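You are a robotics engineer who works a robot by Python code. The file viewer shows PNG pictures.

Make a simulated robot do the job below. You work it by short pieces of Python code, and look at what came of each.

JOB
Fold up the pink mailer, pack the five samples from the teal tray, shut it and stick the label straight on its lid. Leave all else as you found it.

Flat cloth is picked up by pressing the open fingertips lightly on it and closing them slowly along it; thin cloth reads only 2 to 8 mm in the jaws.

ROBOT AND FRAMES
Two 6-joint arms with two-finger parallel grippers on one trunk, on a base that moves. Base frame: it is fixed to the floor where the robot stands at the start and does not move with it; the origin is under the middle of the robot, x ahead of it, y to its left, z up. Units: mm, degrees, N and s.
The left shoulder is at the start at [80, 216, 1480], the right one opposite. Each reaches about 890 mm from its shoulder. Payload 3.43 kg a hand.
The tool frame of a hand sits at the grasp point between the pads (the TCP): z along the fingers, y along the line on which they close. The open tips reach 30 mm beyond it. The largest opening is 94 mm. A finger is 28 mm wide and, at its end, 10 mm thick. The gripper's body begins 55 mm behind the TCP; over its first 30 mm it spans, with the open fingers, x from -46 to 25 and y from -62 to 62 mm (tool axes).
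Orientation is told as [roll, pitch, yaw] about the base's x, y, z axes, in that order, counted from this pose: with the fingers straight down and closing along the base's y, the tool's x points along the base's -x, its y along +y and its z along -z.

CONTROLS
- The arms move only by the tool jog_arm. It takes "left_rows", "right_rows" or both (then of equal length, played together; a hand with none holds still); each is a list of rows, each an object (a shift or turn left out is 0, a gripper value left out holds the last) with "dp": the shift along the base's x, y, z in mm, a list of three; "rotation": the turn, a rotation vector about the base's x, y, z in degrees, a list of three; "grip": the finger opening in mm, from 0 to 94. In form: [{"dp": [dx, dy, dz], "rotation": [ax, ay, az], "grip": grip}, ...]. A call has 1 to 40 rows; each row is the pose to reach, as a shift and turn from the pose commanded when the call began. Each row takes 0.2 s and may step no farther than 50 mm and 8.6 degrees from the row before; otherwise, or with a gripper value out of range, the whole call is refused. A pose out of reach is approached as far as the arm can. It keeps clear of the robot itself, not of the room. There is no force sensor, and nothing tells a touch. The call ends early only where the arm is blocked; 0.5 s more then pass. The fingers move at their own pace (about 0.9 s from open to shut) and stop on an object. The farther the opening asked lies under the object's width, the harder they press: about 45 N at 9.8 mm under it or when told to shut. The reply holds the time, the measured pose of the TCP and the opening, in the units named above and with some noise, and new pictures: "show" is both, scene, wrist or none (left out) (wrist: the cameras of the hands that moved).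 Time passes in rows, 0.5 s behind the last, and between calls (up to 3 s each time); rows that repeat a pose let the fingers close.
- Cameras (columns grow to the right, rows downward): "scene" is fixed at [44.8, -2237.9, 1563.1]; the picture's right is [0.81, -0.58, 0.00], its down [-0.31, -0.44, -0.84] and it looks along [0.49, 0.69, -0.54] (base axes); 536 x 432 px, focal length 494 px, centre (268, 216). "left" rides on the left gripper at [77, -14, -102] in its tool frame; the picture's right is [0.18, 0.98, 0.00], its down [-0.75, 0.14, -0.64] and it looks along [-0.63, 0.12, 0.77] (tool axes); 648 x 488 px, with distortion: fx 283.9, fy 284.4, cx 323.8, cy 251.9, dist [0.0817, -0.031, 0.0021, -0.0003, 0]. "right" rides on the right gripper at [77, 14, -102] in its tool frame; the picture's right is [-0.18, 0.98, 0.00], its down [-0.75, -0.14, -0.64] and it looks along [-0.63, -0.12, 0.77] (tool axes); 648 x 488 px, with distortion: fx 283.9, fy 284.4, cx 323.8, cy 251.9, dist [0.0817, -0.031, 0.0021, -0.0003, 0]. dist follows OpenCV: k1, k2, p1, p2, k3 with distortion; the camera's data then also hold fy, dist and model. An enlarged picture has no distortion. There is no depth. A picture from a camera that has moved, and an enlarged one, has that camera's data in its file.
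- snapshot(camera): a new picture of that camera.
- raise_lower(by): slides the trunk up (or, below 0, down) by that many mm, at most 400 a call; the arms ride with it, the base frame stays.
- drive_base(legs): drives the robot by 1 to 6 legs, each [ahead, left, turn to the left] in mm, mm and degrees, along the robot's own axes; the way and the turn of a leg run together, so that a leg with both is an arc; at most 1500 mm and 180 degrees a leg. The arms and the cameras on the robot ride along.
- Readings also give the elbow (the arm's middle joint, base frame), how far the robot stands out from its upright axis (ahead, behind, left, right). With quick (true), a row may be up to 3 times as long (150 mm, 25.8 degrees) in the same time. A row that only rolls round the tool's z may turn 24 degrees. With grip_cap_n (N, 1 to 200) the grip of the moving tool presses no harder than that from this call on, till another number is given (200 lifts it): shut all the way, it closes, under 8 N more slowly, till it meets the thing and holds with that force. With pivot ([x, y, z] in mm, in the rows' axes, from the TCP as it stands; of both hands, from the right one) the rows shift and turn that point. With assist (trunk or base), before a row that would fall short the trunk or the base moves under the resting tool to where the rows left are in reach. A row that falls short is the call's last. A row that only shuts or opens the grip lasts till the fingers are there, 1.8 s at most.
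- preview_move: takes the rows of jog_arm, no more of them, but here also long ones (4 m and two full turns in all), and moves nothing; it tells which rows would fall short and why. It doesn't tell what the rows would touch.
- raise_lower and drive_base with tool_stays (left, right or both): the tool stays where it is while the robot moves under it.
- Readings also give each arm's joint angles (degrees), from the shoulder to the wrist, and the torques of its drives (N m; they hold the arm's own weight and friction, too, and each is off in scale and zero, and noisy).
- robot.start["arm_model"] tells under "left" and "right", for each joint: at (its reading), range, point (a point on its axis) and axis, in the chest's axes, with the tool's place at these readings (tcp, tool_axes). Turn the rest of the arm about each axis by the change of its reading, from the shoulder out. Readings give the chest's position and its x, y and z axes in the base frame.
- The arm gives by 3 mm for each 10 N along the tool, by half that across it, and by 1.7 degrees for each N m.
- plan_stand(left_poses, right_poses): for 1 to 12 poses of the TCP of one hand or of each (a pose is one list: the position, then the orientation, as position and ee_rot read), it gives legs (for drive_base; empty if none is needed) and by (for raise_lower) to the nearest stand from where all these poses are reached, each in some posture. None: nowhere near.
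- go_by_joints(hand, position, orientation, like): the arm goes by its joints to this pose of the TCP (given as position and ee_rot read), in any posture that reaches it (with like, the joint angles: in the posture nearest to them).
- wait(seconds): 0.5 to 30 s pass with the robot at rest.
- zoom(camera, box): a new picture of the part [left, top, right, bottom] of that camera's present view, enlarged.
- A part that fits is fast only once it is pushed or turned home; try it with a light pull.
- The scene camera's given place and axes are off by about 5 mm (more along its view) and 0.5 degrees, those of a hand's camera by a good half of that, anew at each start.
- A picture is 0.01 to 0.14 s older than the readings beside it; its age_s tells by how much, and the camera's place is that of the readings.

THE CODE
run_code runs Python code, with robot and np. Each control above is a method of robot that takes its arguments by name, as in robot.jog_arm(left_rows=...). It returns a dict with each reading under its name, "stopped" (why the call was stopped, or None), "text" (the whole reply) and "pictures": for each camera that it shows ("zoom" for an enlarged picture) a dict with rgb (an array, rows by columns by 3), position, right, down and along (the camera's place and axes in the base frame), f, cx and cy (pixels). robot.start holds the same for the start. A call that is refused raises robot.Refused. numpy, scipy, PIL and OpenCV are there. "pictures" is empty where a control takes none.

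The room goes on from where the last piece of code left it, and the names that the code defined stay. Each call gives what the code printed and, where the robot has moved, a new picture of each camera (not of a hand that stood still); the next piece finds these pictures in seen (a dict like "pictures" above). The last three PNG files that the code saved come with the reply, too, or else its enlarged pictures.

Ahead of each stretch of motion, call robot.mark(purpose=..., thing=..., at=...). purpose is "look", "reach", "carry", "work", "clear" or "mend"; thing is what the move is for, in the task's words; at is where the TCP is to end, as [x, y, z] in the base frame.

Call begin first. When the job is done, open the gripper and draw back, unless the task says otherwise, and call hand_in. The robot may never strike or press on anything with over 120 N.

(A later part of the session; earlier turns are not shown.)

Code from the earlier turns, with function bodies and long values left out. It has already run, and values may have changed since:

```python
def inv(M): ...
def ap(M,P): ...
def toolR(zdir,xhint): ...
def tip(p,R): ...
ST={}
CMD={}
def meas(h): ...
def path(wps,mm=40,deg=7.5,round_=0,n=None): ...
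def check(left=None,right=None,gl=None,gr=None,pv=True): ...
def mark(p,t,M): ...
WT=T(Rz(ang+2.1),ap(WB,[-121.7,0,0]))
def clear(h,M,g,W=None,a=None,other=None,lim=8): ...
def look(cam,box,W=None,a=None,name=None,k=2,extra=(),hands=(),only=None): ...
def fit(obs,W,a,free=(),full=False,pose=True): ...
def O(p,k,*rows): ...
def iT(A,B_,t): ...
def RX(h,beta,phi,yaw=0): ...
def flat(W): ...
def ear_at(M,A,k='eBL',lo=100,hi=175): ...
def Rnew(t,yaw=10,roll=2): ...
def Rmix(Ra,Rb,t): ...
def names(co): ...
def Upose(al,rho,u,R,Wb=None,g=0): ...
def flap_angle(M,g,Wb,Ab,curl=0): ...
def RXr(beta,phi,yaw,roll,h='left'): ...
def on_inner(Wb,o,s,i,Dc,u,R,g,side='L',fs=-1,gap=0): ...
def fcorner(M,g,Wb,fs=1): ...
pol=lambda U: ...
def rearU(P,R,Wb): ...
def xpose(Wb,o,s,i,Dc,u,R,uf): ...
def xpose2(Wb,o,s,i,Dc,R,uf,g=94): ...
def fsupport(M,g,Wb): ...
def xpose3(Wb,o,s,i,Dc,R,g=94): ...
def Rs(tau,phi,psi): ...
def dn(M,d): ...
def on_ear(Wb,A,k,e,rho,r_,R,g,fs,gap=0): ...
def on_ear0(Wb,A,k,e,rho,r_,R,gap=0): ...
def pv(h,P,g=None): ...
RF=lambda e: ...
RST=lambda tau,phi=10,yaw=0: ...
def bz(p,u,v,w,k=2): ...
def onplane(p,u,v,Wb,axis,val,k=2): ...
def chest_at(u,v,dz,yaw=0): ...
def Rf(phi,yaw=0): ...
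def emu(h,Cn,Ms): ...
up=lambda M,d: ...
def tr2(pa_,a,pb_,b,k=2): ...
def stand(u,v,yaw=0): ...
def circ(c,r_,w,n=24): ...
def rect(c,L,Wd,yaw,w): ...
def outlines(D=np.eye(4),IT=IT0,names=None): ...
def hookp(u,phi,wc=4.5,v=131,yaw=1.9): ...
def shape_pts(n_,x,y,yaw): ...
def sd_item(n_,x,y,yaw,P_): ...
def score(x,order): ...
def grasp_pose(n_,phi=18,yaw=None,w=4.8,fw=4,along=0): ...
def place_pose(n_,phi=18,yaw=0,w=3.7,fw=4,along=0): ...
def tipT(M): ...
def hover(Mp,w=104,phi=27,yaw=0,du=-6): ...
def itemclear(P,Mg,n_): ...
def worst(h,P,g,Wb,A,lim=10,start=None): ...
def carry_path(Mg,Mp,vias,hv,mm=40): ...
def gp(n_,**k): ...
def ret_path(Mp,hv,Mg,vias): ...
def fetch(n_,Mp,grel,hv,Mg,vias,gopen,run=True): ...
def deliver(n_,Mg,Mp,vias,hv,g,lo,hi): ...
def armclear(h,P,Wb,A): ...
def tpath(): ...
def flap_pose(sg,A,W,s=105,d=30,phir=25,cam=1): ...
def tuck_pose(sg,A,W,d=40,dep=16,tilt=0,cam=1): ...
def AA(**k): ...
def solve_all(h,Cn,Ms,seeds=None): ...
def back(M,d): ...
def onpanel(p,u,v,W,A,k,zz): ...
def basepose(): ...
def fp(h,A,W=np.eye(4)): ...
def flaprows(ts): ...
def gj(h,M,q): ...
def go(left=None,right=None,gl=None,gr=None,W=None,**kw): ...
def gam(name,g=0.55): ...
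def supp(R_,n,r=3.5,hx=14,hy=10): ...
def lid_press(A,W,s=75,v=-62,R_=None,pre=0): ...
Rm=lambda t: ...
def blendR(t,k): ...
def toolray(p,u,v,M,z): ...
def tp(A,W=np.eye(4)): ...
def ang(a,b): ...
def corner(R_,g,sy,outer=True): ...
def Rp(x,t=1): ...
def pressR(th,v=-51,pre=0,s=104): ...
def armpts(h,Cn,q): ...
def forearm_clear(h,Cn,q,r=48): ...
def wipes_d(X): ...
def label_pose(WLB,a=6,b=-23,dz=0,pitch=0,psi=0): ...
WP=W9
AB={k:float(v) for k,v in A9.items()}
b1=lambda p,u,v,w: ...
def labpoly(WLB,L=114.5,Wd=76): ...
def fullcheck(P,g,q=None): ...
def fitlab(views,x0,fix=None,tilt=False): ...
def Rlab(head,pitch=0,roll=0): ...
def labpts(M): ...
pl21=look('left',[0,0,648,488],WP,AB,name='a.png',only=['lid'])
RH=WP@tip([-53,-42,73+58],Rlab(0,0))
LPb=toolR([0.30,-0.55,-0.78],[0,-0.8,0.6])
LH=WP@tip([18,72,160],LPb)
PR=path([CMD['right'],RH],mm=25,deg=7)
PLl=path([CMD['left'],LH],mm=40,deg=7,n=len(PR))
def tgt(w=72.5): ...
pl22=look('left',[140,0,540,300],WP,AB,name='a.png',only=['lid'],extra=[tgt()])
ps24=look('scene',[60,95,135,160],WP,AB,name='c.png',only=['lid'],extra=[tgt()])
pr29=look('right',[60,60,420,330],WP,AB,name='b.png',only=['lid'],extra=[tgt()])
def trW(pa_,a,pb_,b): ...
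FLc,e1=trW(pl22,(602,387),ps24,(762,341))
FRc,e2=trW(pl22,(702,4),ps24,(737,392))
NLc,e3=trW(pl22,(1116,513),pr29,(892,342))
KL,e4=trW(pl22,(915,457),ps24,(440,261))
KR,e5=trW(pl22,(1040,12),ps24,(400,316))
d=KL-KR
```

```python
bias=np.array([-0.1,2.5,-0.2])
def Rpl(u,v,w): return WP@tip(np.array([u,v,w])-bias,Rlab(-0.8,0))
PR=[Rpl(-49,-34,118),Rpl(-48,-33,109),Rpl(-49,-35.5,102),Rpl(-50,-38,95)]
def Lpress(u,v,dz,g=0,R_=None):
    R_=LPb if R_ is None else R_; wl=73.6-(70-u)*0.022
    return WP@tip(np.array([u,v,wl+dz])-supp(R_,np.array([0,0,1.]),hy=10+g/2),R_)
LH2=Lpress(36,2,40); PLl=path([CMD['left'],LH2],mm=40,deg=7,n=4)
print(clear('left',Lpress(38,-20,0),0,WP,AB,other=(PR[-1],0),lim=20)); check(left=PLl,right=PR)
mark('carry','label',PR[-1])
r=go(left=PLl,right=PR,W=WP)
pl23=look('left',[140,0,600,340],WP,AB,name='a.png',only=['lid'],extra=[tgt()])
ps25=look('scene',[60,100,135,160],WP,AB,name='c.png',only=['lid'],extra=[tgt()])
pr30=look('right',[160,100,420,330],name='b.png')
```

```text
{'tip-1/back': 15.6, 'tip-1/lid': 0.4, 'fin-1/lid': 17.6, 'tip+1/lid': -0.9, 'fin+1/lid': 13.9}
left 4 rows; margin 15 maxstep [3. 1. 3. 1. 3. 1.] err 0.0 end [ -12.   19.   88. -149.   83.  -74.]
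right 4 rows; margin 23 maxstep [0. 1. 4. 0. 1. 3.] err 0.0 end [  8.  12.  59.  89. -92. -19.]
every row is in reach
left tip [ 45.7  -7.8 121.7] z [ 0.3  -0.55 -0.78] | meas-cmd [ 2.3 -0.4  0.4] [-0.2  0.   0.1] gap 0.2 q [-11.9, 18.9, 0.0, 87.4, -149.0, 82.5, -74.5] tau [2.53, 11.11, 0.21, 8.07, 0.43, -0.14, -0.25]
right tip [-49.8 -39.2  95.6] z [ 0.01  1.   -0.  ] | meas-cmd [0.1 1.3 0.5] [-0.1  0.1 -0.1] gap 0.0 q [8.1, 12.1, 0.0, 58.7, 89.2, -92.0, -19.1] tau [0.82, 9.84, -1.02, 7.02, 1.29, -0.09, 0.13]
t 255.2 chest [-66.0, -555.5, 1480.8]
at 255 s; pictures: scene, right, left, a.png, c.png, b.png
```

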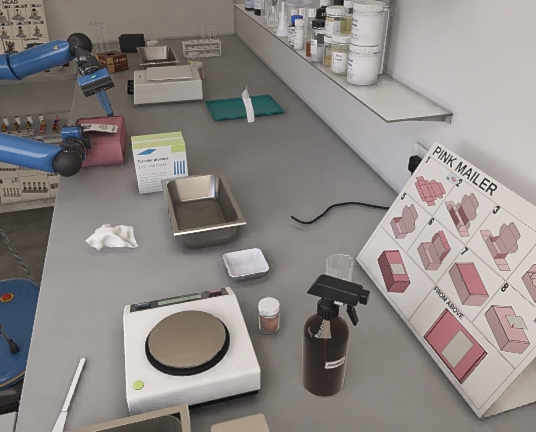

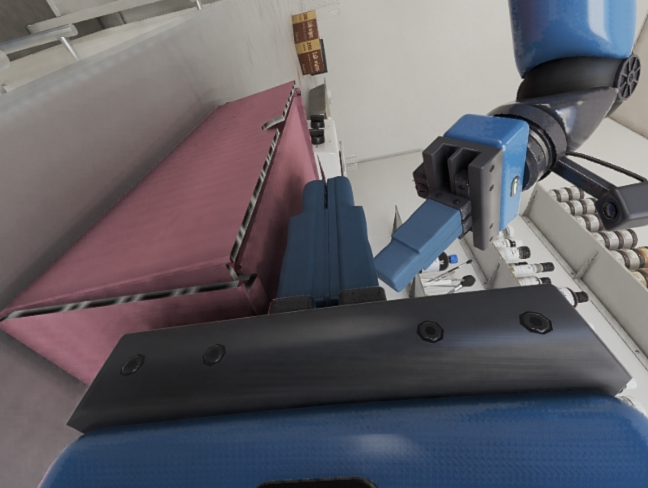

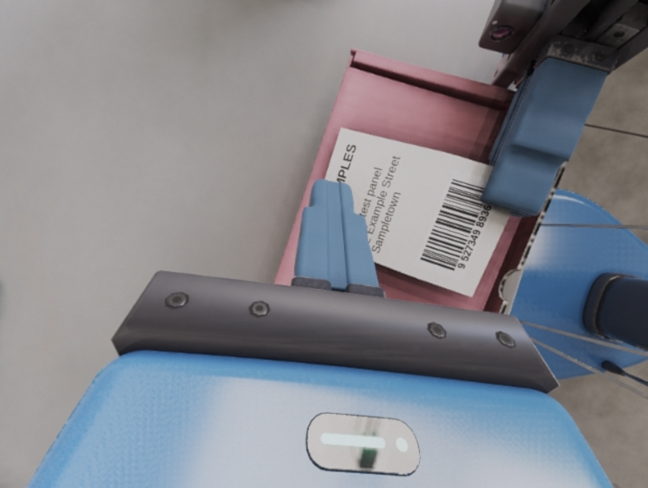

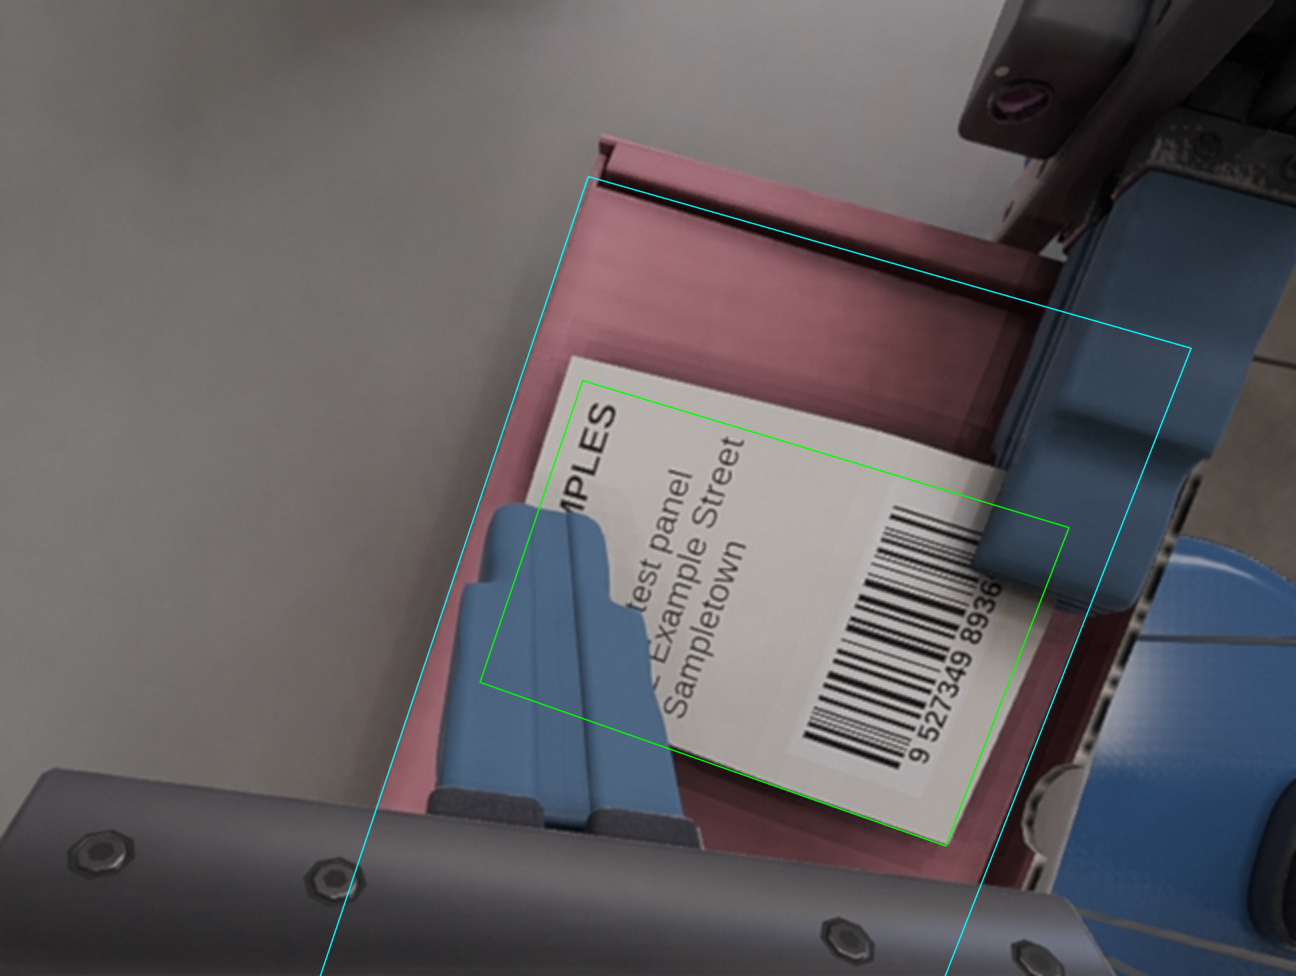

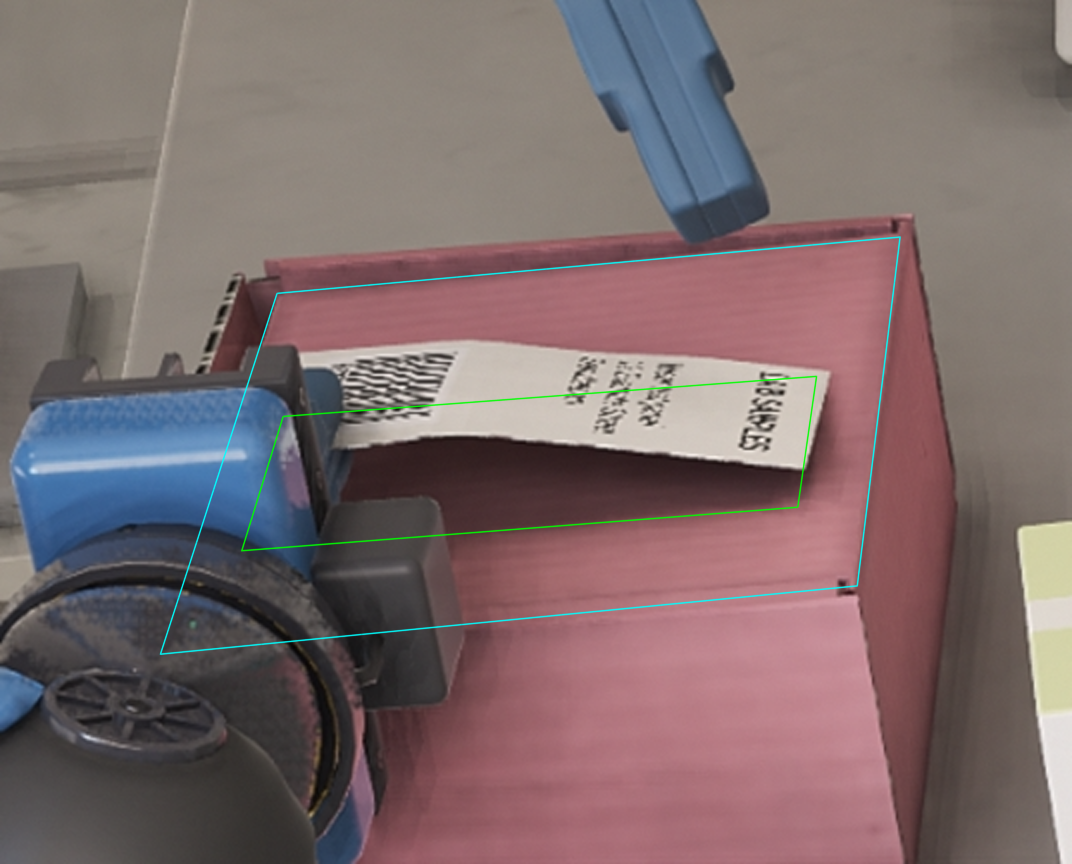

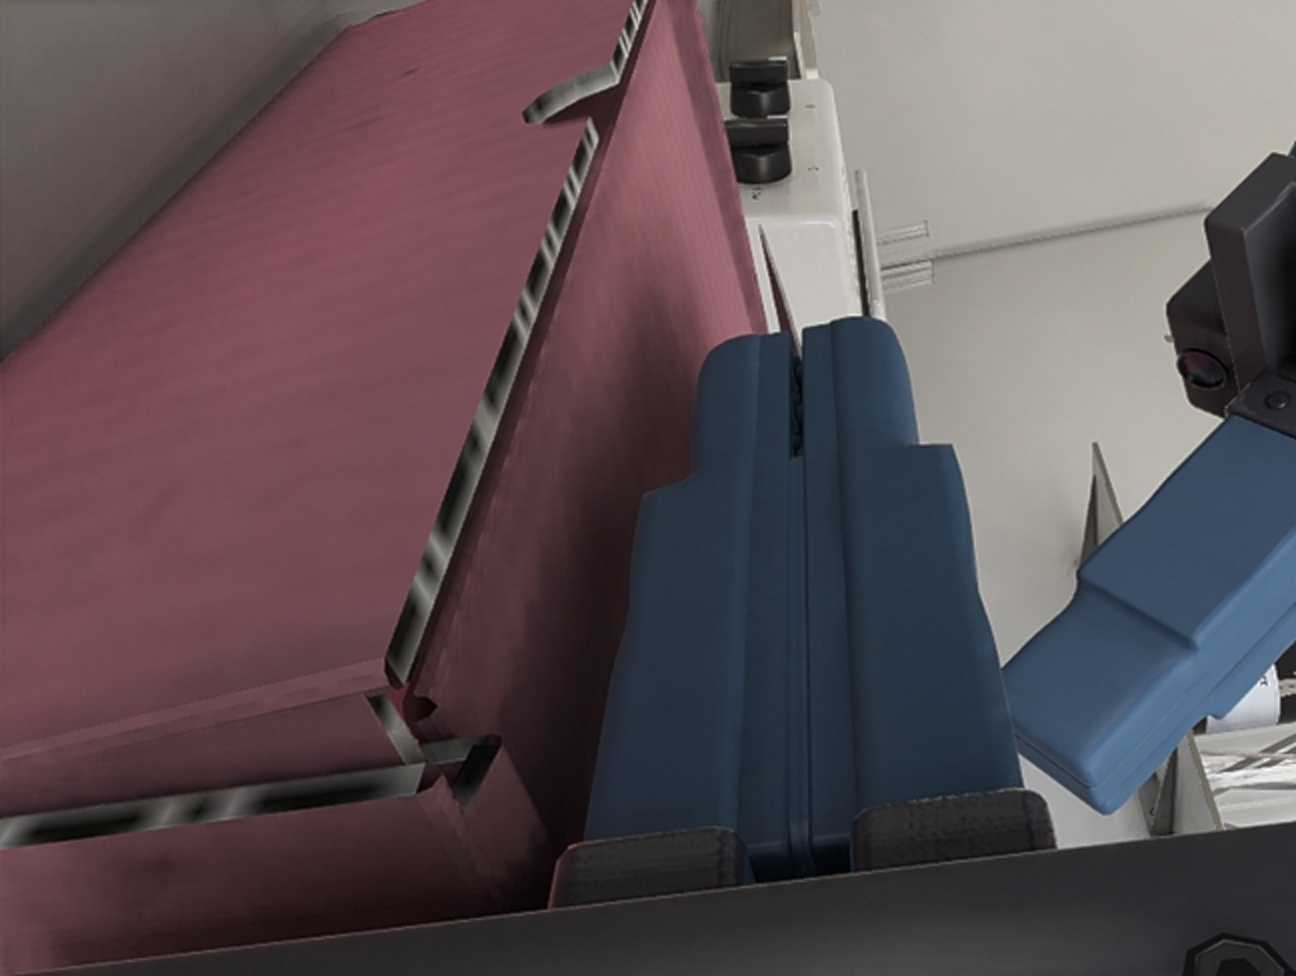

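```python
pL=look('left',[0,0,648,488],WP,AB,name='a.png',only=['lid'],extra=[tgt()])
pR=look('right',[0,0,648,488],WP,AB,name='b.png',only=['lid'],extra=[tgt()])
pS=look('scene',[55,90,145,165],WP,AB,name='c.png',only=['lid'],extra=[tgt()])
print(np.round(inv(WP)@meas('left'),2)); print(np.round(inv(WP)@meas('right'),2))
print(ST['left_joint angles'],ST['right_joint angles'],ST['left_finger_gap'],ST['right_finger_gap'])
```

```text
[[  0.01  -0.95   0.3   36.64]
 [ -0.81  -0.18  -0.55   8.74]
 [  0.58  -0.24  -0.78 145.  ]
 [  0.     0.     0.     1.  ]]
[[ -1.     0.     0.02 -50.25]
 [  0.02   0.     1.   -69.21]
 [  0.     1.    -0.    95.7 ]
 [  0.     0.     0.     1.  ]]
[-11.9, 18.9, 0.0, 87.4, -149.0, 82.5, -74.5] [8.1, 12.1, 0.0, 58.7, 89.2, -92.0, -19.1] 0.2 0.0
at 255 s; pictures: a.png, b.png, c.png
```

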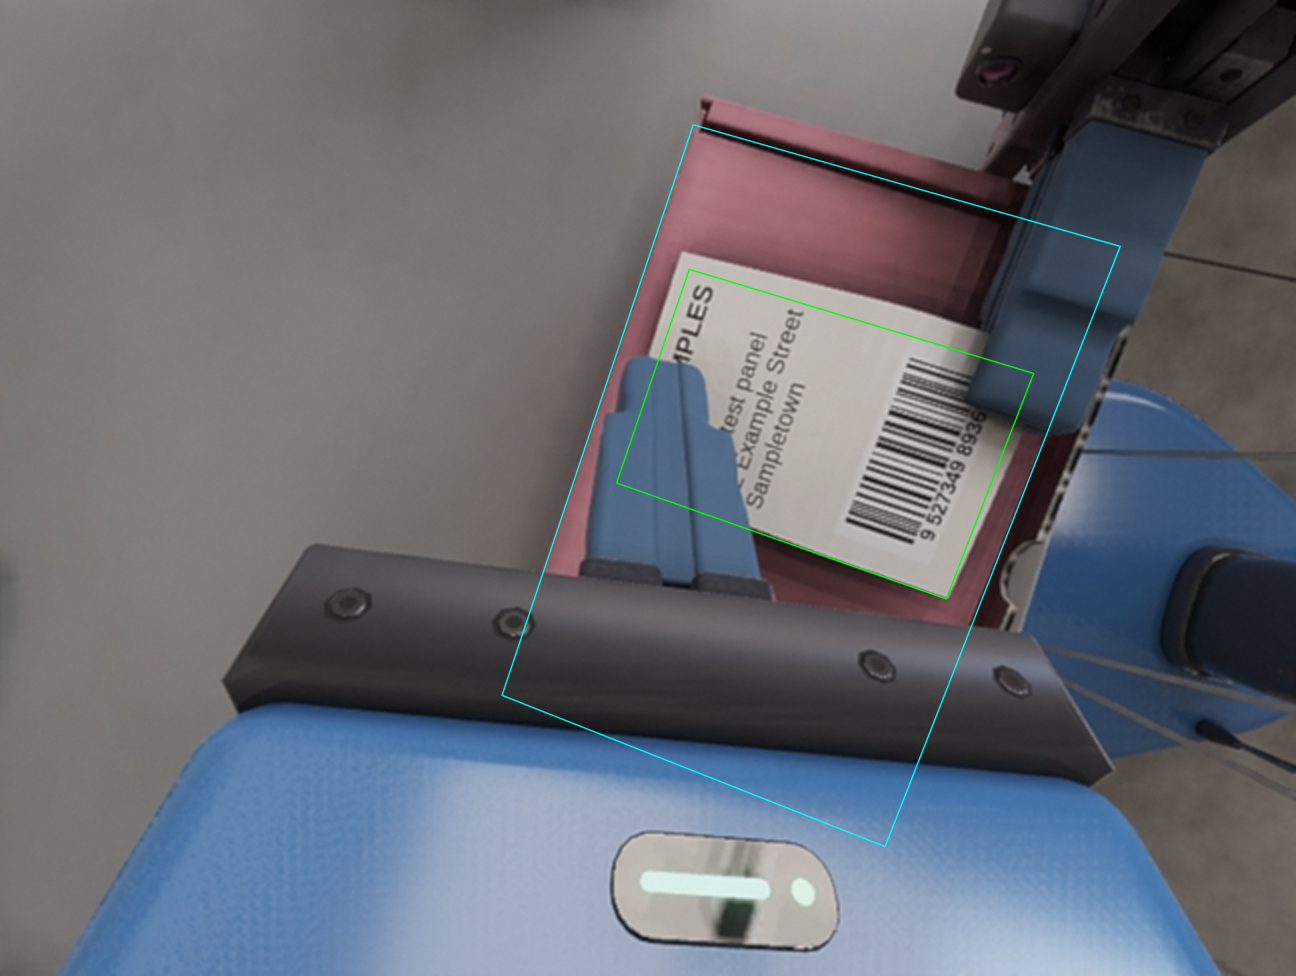

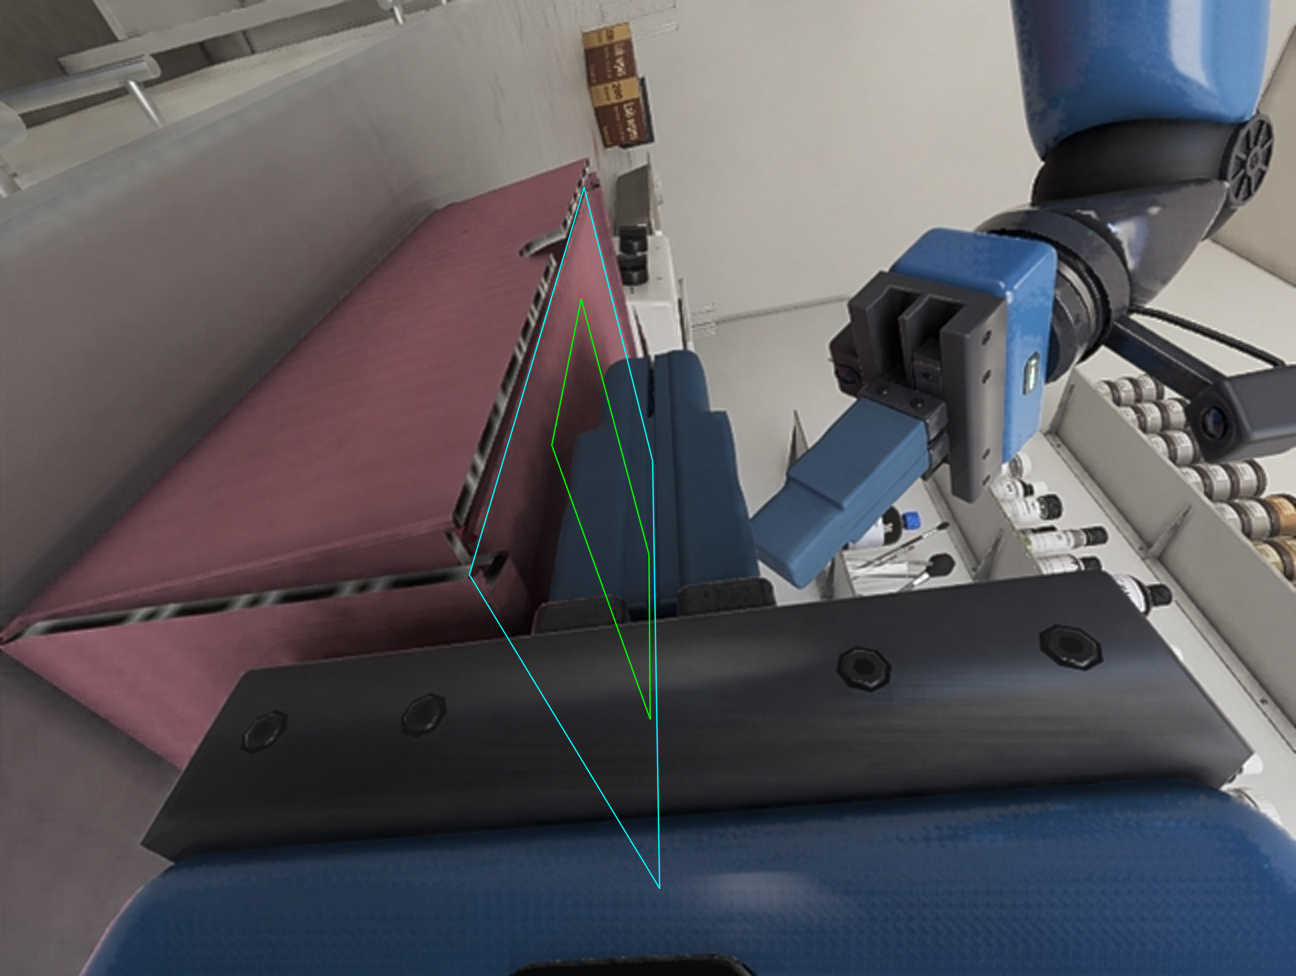

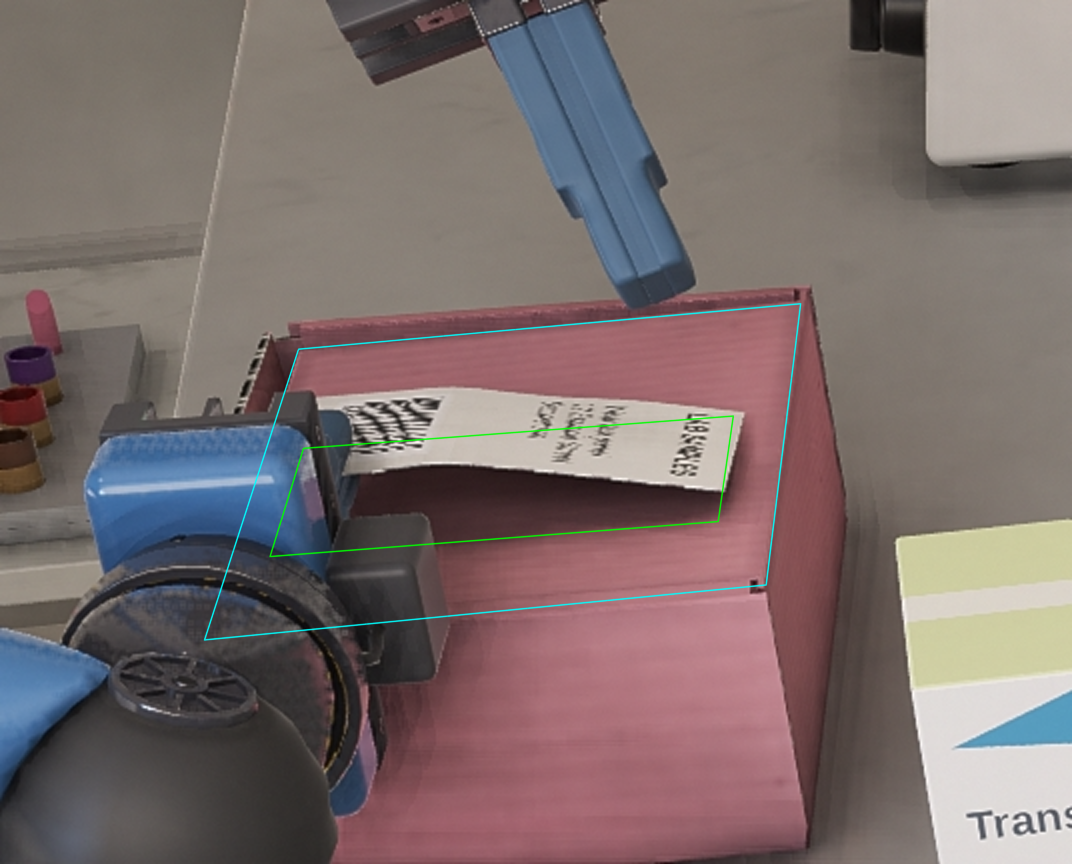

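```python
P=path([CMD['left'],Lpress(42,-20,14),Lpress(42,-20,2)],mm=14,round_=8)
P+=[Lpress(42,-20,-1),Lpress(42,-20,-3)]
check(left=P)
for M in (P[-1],): print(clear('left',M,0,WP,AB,other=(meas('right'),0),lim=10))
print(np.round(supp(LPb,np.array([0,0,1.])),1))
```

```text
left 6 rows; margin 14 maxstep [1. 0. 2. 0. 2. 1.] err 0.0 end [ -14.   19.   79. -149.   74.  -77.]
every row is in reach
{'tip-1/lid': -1.7, 'tip+1/lid': -2.7}
[-7.3  9.3 -8.4]
at 255 s; pictures: scene
```

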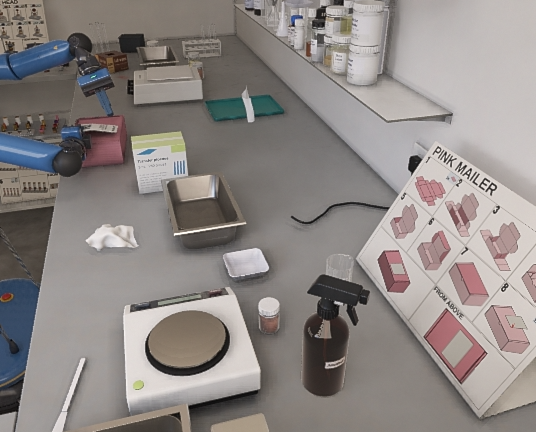

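```python
tau0=np.array(ST['left_joint torques'])
mark("work","label",P[-1])
r=go(left=P,W=WP)
print(np.array(ST['left_joint torques'])-tau0)
pL=look('left',[200,20,580,360],WP,AB,name='a.png',only=['lid'],extra=[tgt()])
pS=look('scene',[55,90,145,165],WP,AB,name='c.png',only=['lid'],extra=[tgt()])
```

```text
left tip [ 51.3 -27.9  83.6] z [ 0.3  -0.56 -0.78] | meas-cmd [1.9 1.6 5.1] [-0.4 -0.2 -0.1] gap 0.2 q [-14.1, 19.8, 0.0, 79.2, -148.8, 75.0, -76.6] tau [3.12, 7.46, 0.18, 2.23, -0.76, -0.2, -0.39]
t 256.6 chest [-68.7, -554.1, 1480.5]
[ 0.59 -3.65 -0.03 -5.84 -1.19 -0.06 -0.14]
at 257 s; pictures: scene, left, a.png, c.png
```

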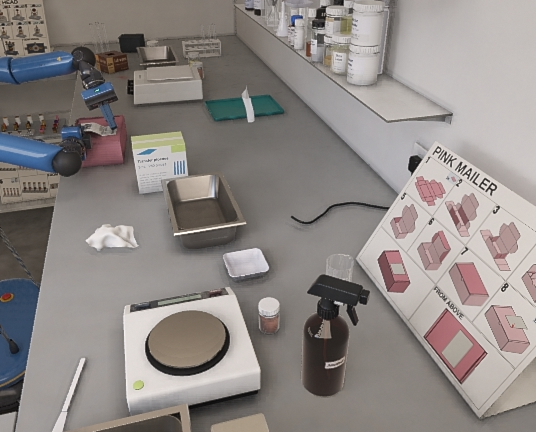

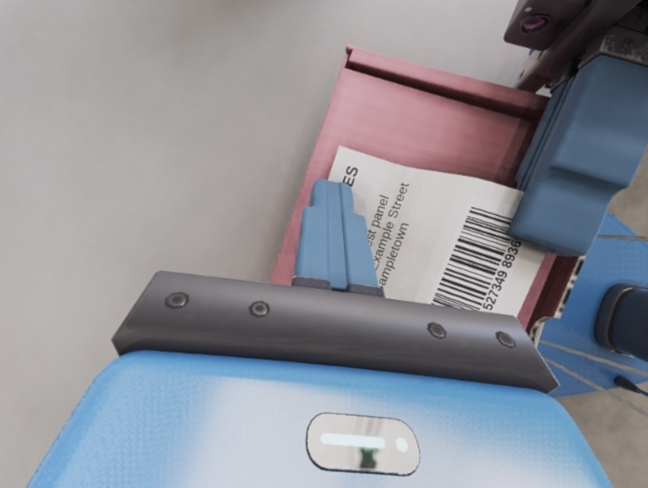

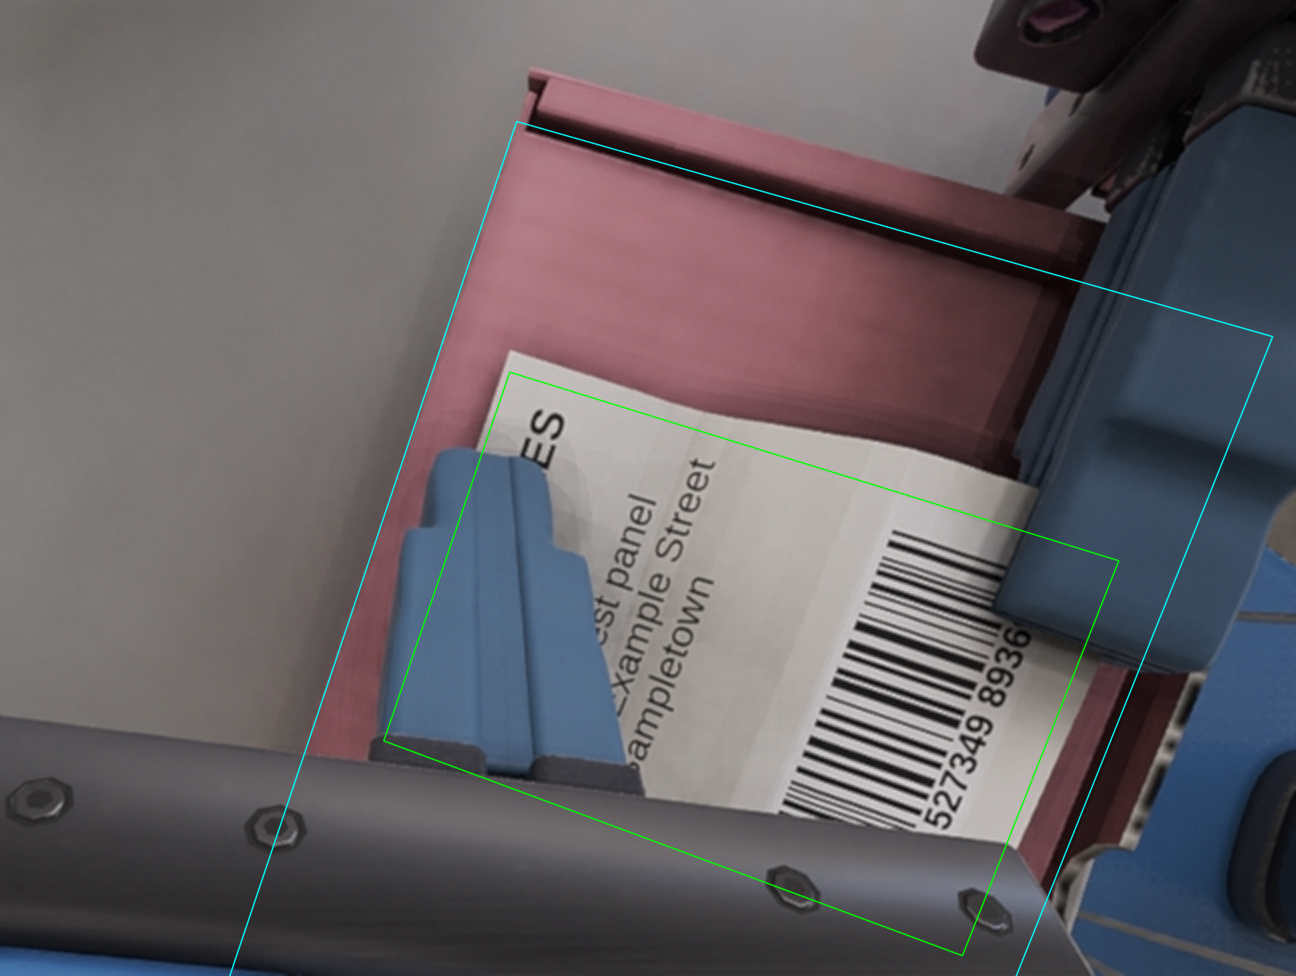

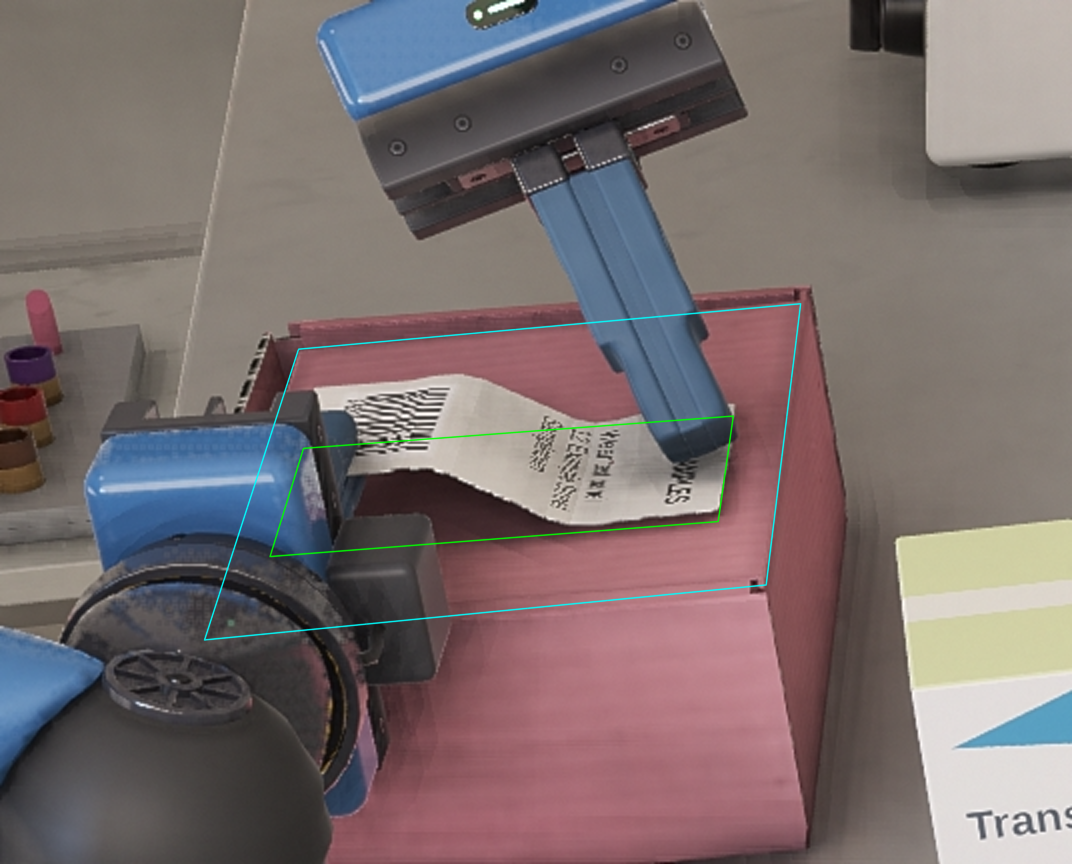

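```python
A=CMD['right']
PR=[up(A,2),up(A,4),up(back(A,4),4),up(back(A,16),4),up(back(A,32),5),up(back(A,48),8)]
gr=[8,8,8,8,8,8]
check(right=PR,gr=gr)
print(clear('right',PR[1],8,WP,AB,lim=8)); print(clear('right',PR[-1],8,WP,AB,lim=12))
mark("clear","label",PR[-1])
r=go(right=PR,gr=gr,W=WP)
pL=look('left',[200,20,580,360],WP,AB,name='a.png',only=['lid'],extra=[tgt()])
pS=look('scene',[55,90,145,165],WP,AB,name='c.png',only=['lid'],extra=[tgt()])
```

```text
right 6 rows; margin 16 maxstep [2. 0. 1. 1. 2. 0.] err 0.0 end [ 15.  13.  59.  87. -99. -18.]
every row is in reach
{'fin-1/lid': 7.6, 'fin-1/eFR': 6.7, 'fin-1/dR': 7.6, 'fin-1/oR': 5.5, 'fin-1/sR': 5.3, 'fin-1/iR': 5.3}
{'fin-1/eFR': 10.7, 'fin-1/oR': 9.5, 'fin-1/sR': 9.4, 'fin-1/iR': 9.9}
right tip [-49.7 -88.7 103.9] z [0.02 1.   0.  ] | meas-cmd [ 0.8 -0.2  0.6] [ 0.1  0.1 -0.2] gap 8.4 q [15.2, 12.6, 0.0, 59.4, 87.3, -98.7, -18.1] tau [1.23, 10.61, -0.73, 6.64, 1.22, -0.22, 0.11]
t 259.0 chest [-68.4, -554.2, 1480.7]
at 259 s; pictures: scene, right, a.png, c.png
```

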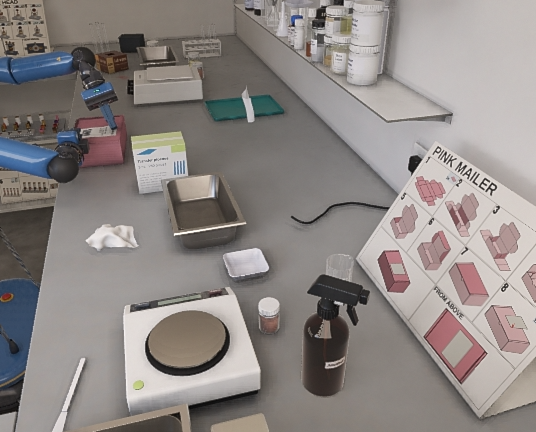

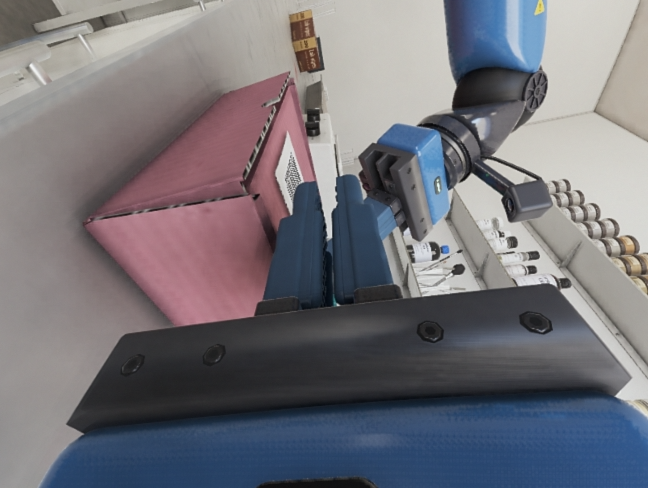

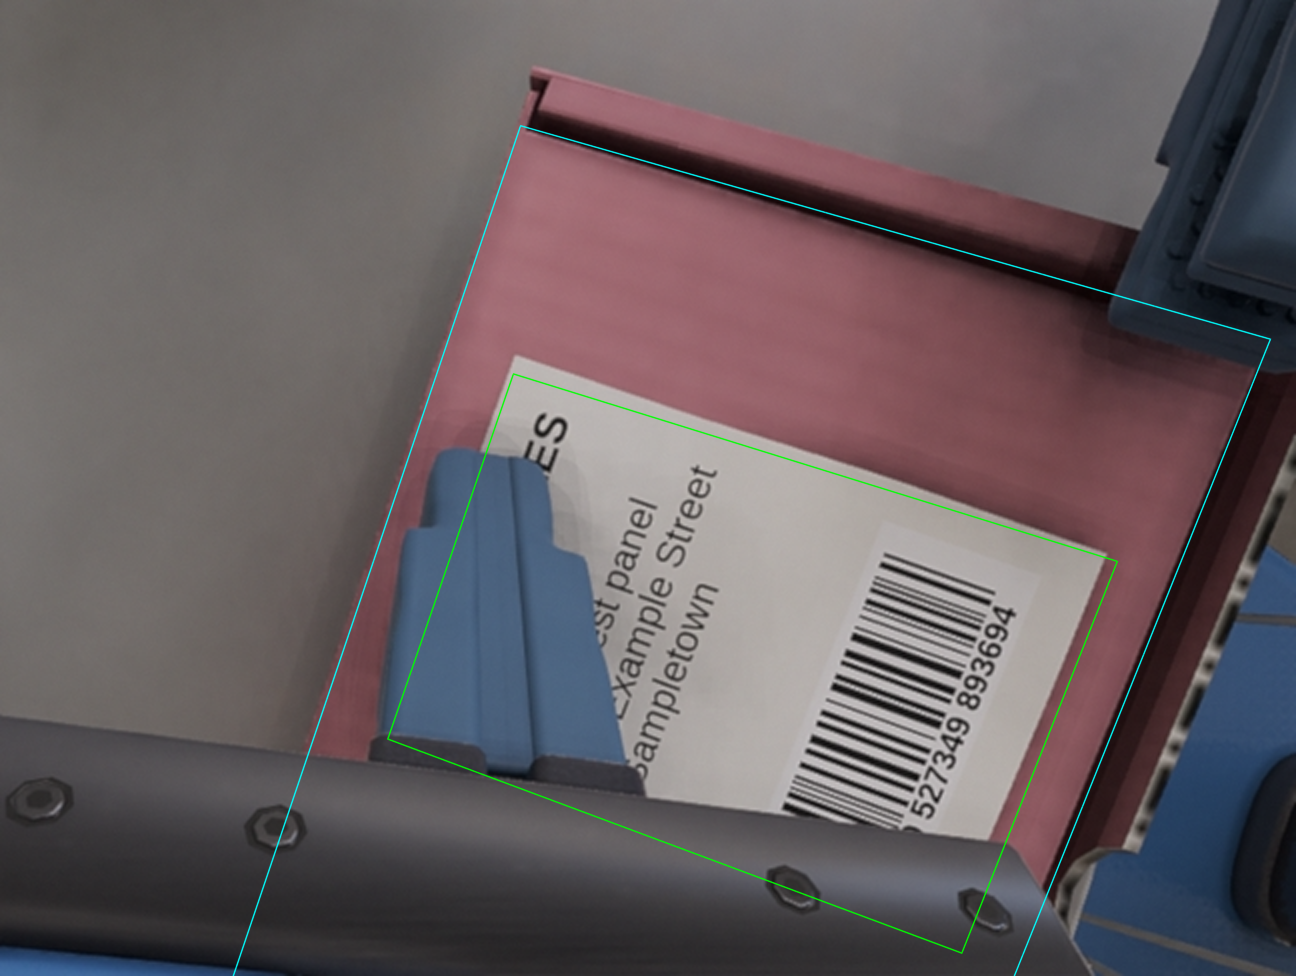

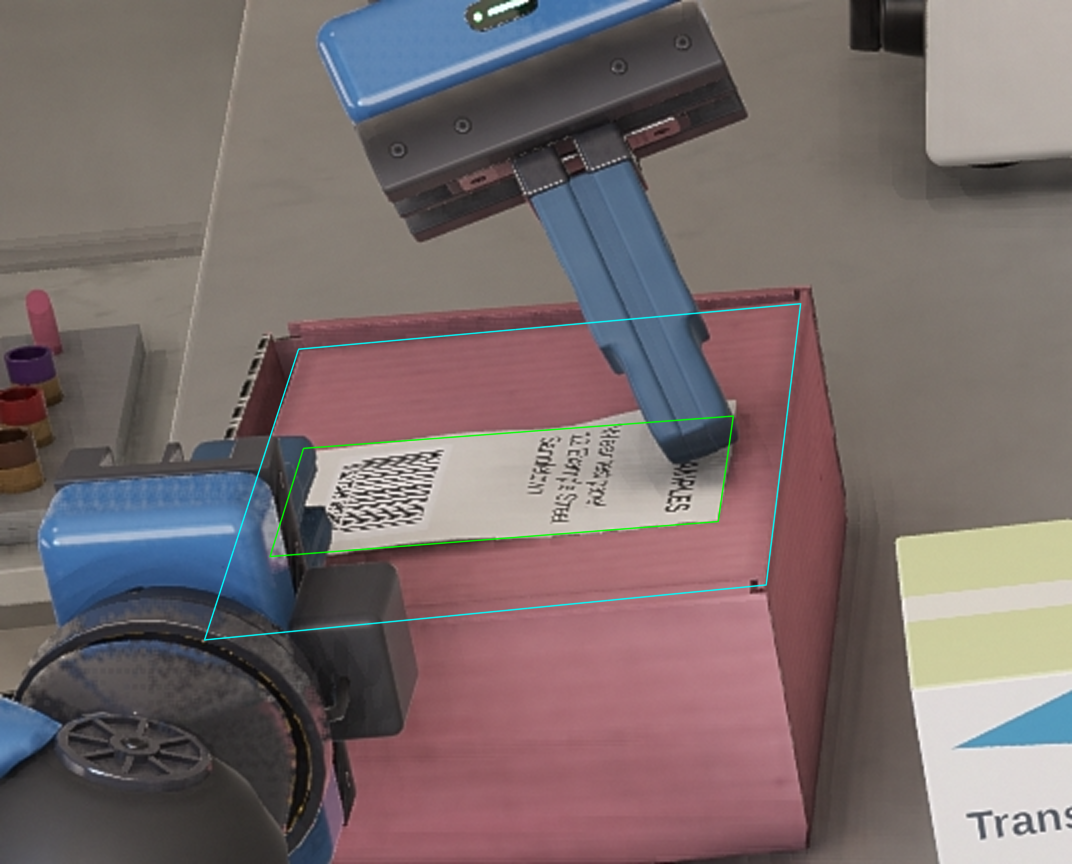

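```python
pR=look('right',[220,70,380,230],WP,AB,name='b.png',only=['lid'],extra=[tgt()]); gam('b.png',0.75)
pS=look('scene',[72,112,128,146],name='c.png')
pS2=look('scene',[420,290,500,400],name='a.png')
```

```text
at 259 s; pictures: b.png, c.png, a.png
```

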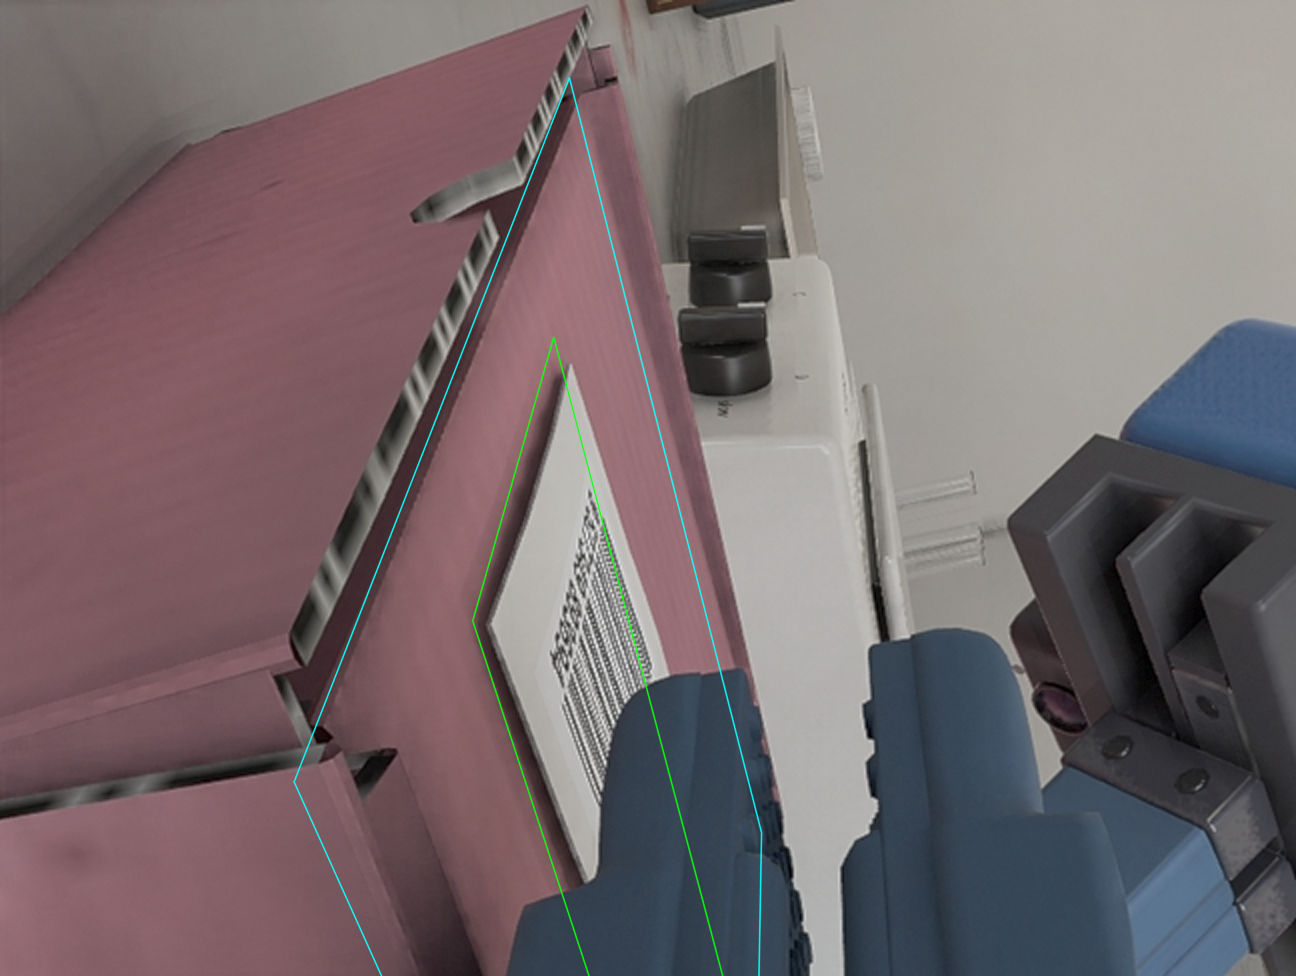

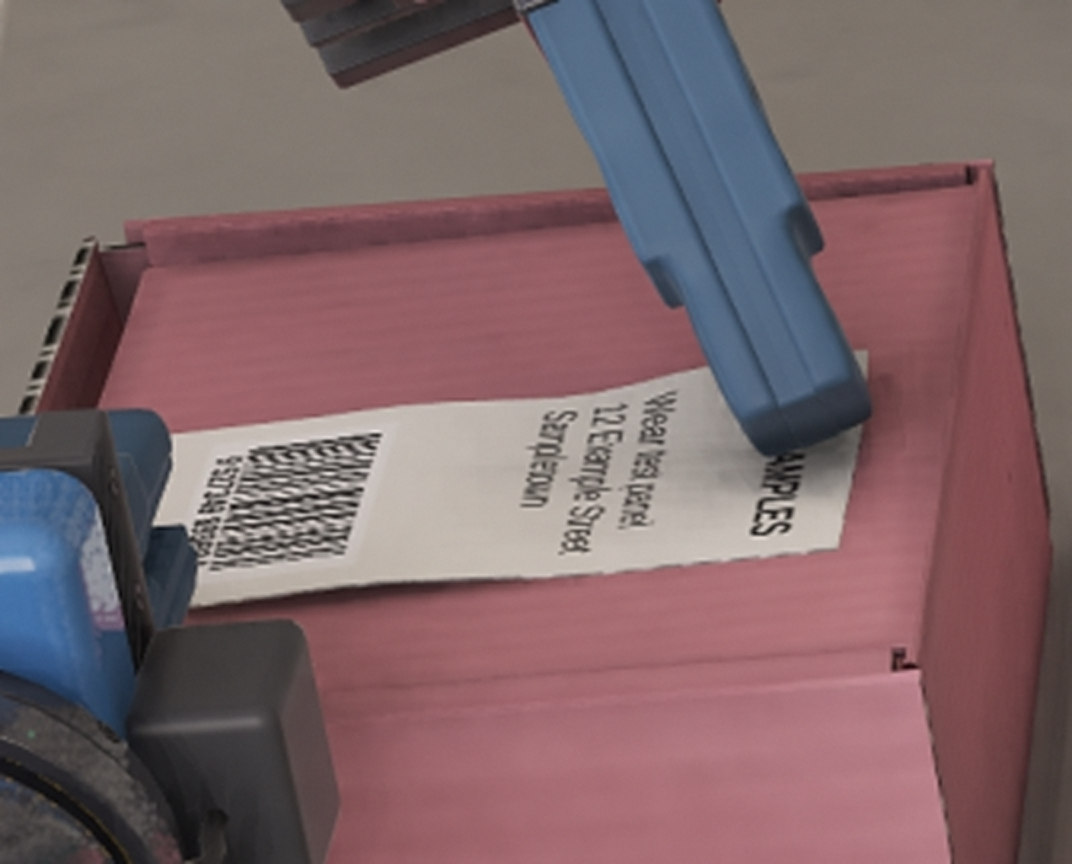

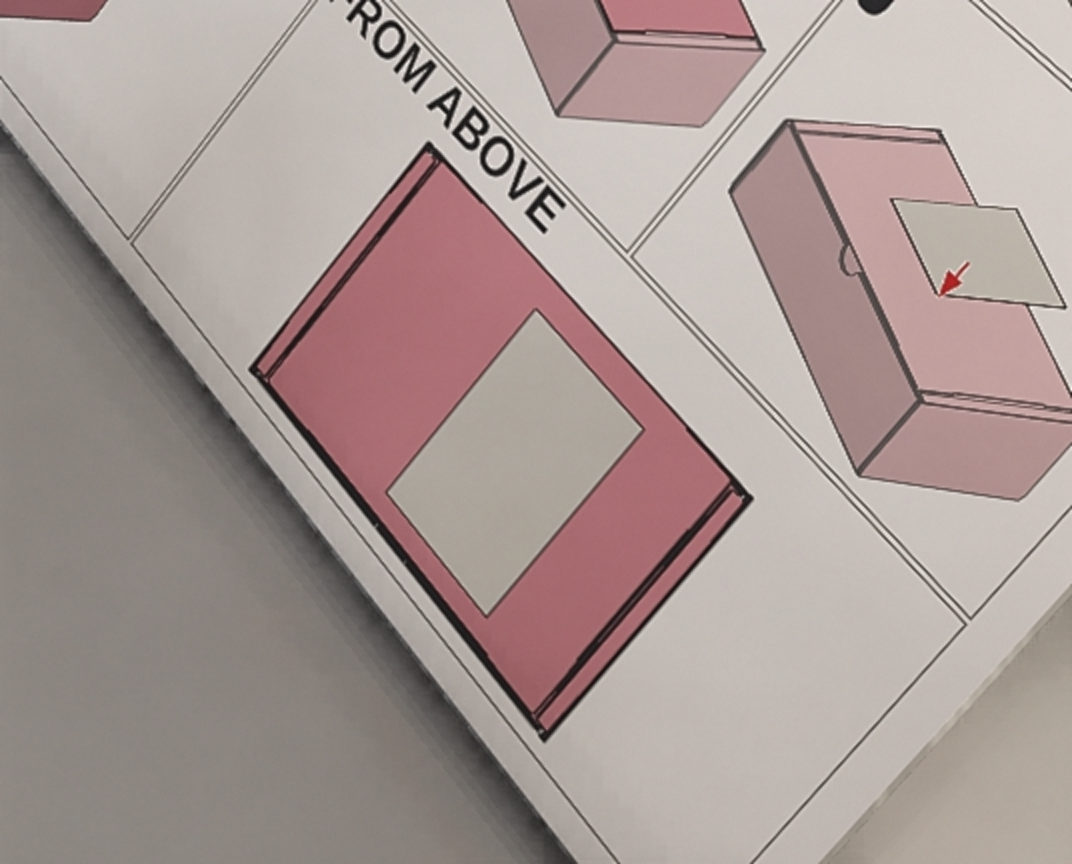

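```python
PL=[Lpress(42,-20,5),Lpress(36,-20,12),Lpress(20,-20,15),Lpress(4,-20,12),Lpress(-1,-20,6),Lpress(-1,-20,2),Lpress(-1,-20,-1),Lpress(-1,-20,-1)]
A=CMD['right']
for hd,pt in ((-15,15),(-20,25),(-25,20)):
    E=WP@tip([-75,-165,165],Rlab(hd,pt))
    PR=path([A,up(back(A,25),18),E],round_=14,n=len(PL))
    check(left=PL,right=PR,gr=list(np.linspace(12,50,len(PL))),pv=False)
    print(hd,pt,np.round((inv(WP)@E)[:3,2],2),[clear('right',M,g,WP,AB,lim=12) for M,g in zip(PR,np.linspace(12,50,len(PL)))])
```

```text
left 8 rows; margin 14 maxstep [0. 3. 4. 1. 1. 1.] err 0.0 end [ -15.   13.   88. -150.   76.  -74.]
right 8 rows; margin 13 maxstep [2. 3. 7. 2. 2. 4.] err 0.0 end [ 27.  -2.  99.  76. -99.   6.]
-15 15 [ 0.25  0.93 -0.26] [{}, {}, {}, {}, {}, {}, {}, {}]
left 8 rows; margin 14 maxstep [0. 3. 4. 1. 1. 1.] err 0.0 end [ -15.   13.   88. -150.   76.  -74.]
right 8 rows; margin 14 maxstep [3. 3. 9. 4. 3. 5.] err 0.0 end [ 25.  -4. 109.  66. -96.  13.]
-20 25 [ 0.31  0.85 -0.42] [{}, {}, {}, {}, {}, {}, {}, {}]
left 8 rows; margin 14 maxstep [0. 3. 4. 1. 1. 1.] err 0.0 end [ -15.   13.   88. -150.   76.  -74.]
right 8 rows; margin 14 maxstep [3. 4. 9. 3. 3. 5.] err 0.0 end [ 27.  -8. 109.  70. -91.  12.]
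-25 20 [ 0.4   0.85 -0.34] [{}, {}, {}, {}, {}, {}, {}, {}]
at 259 s; pictures: none, as the robot has not moved
```

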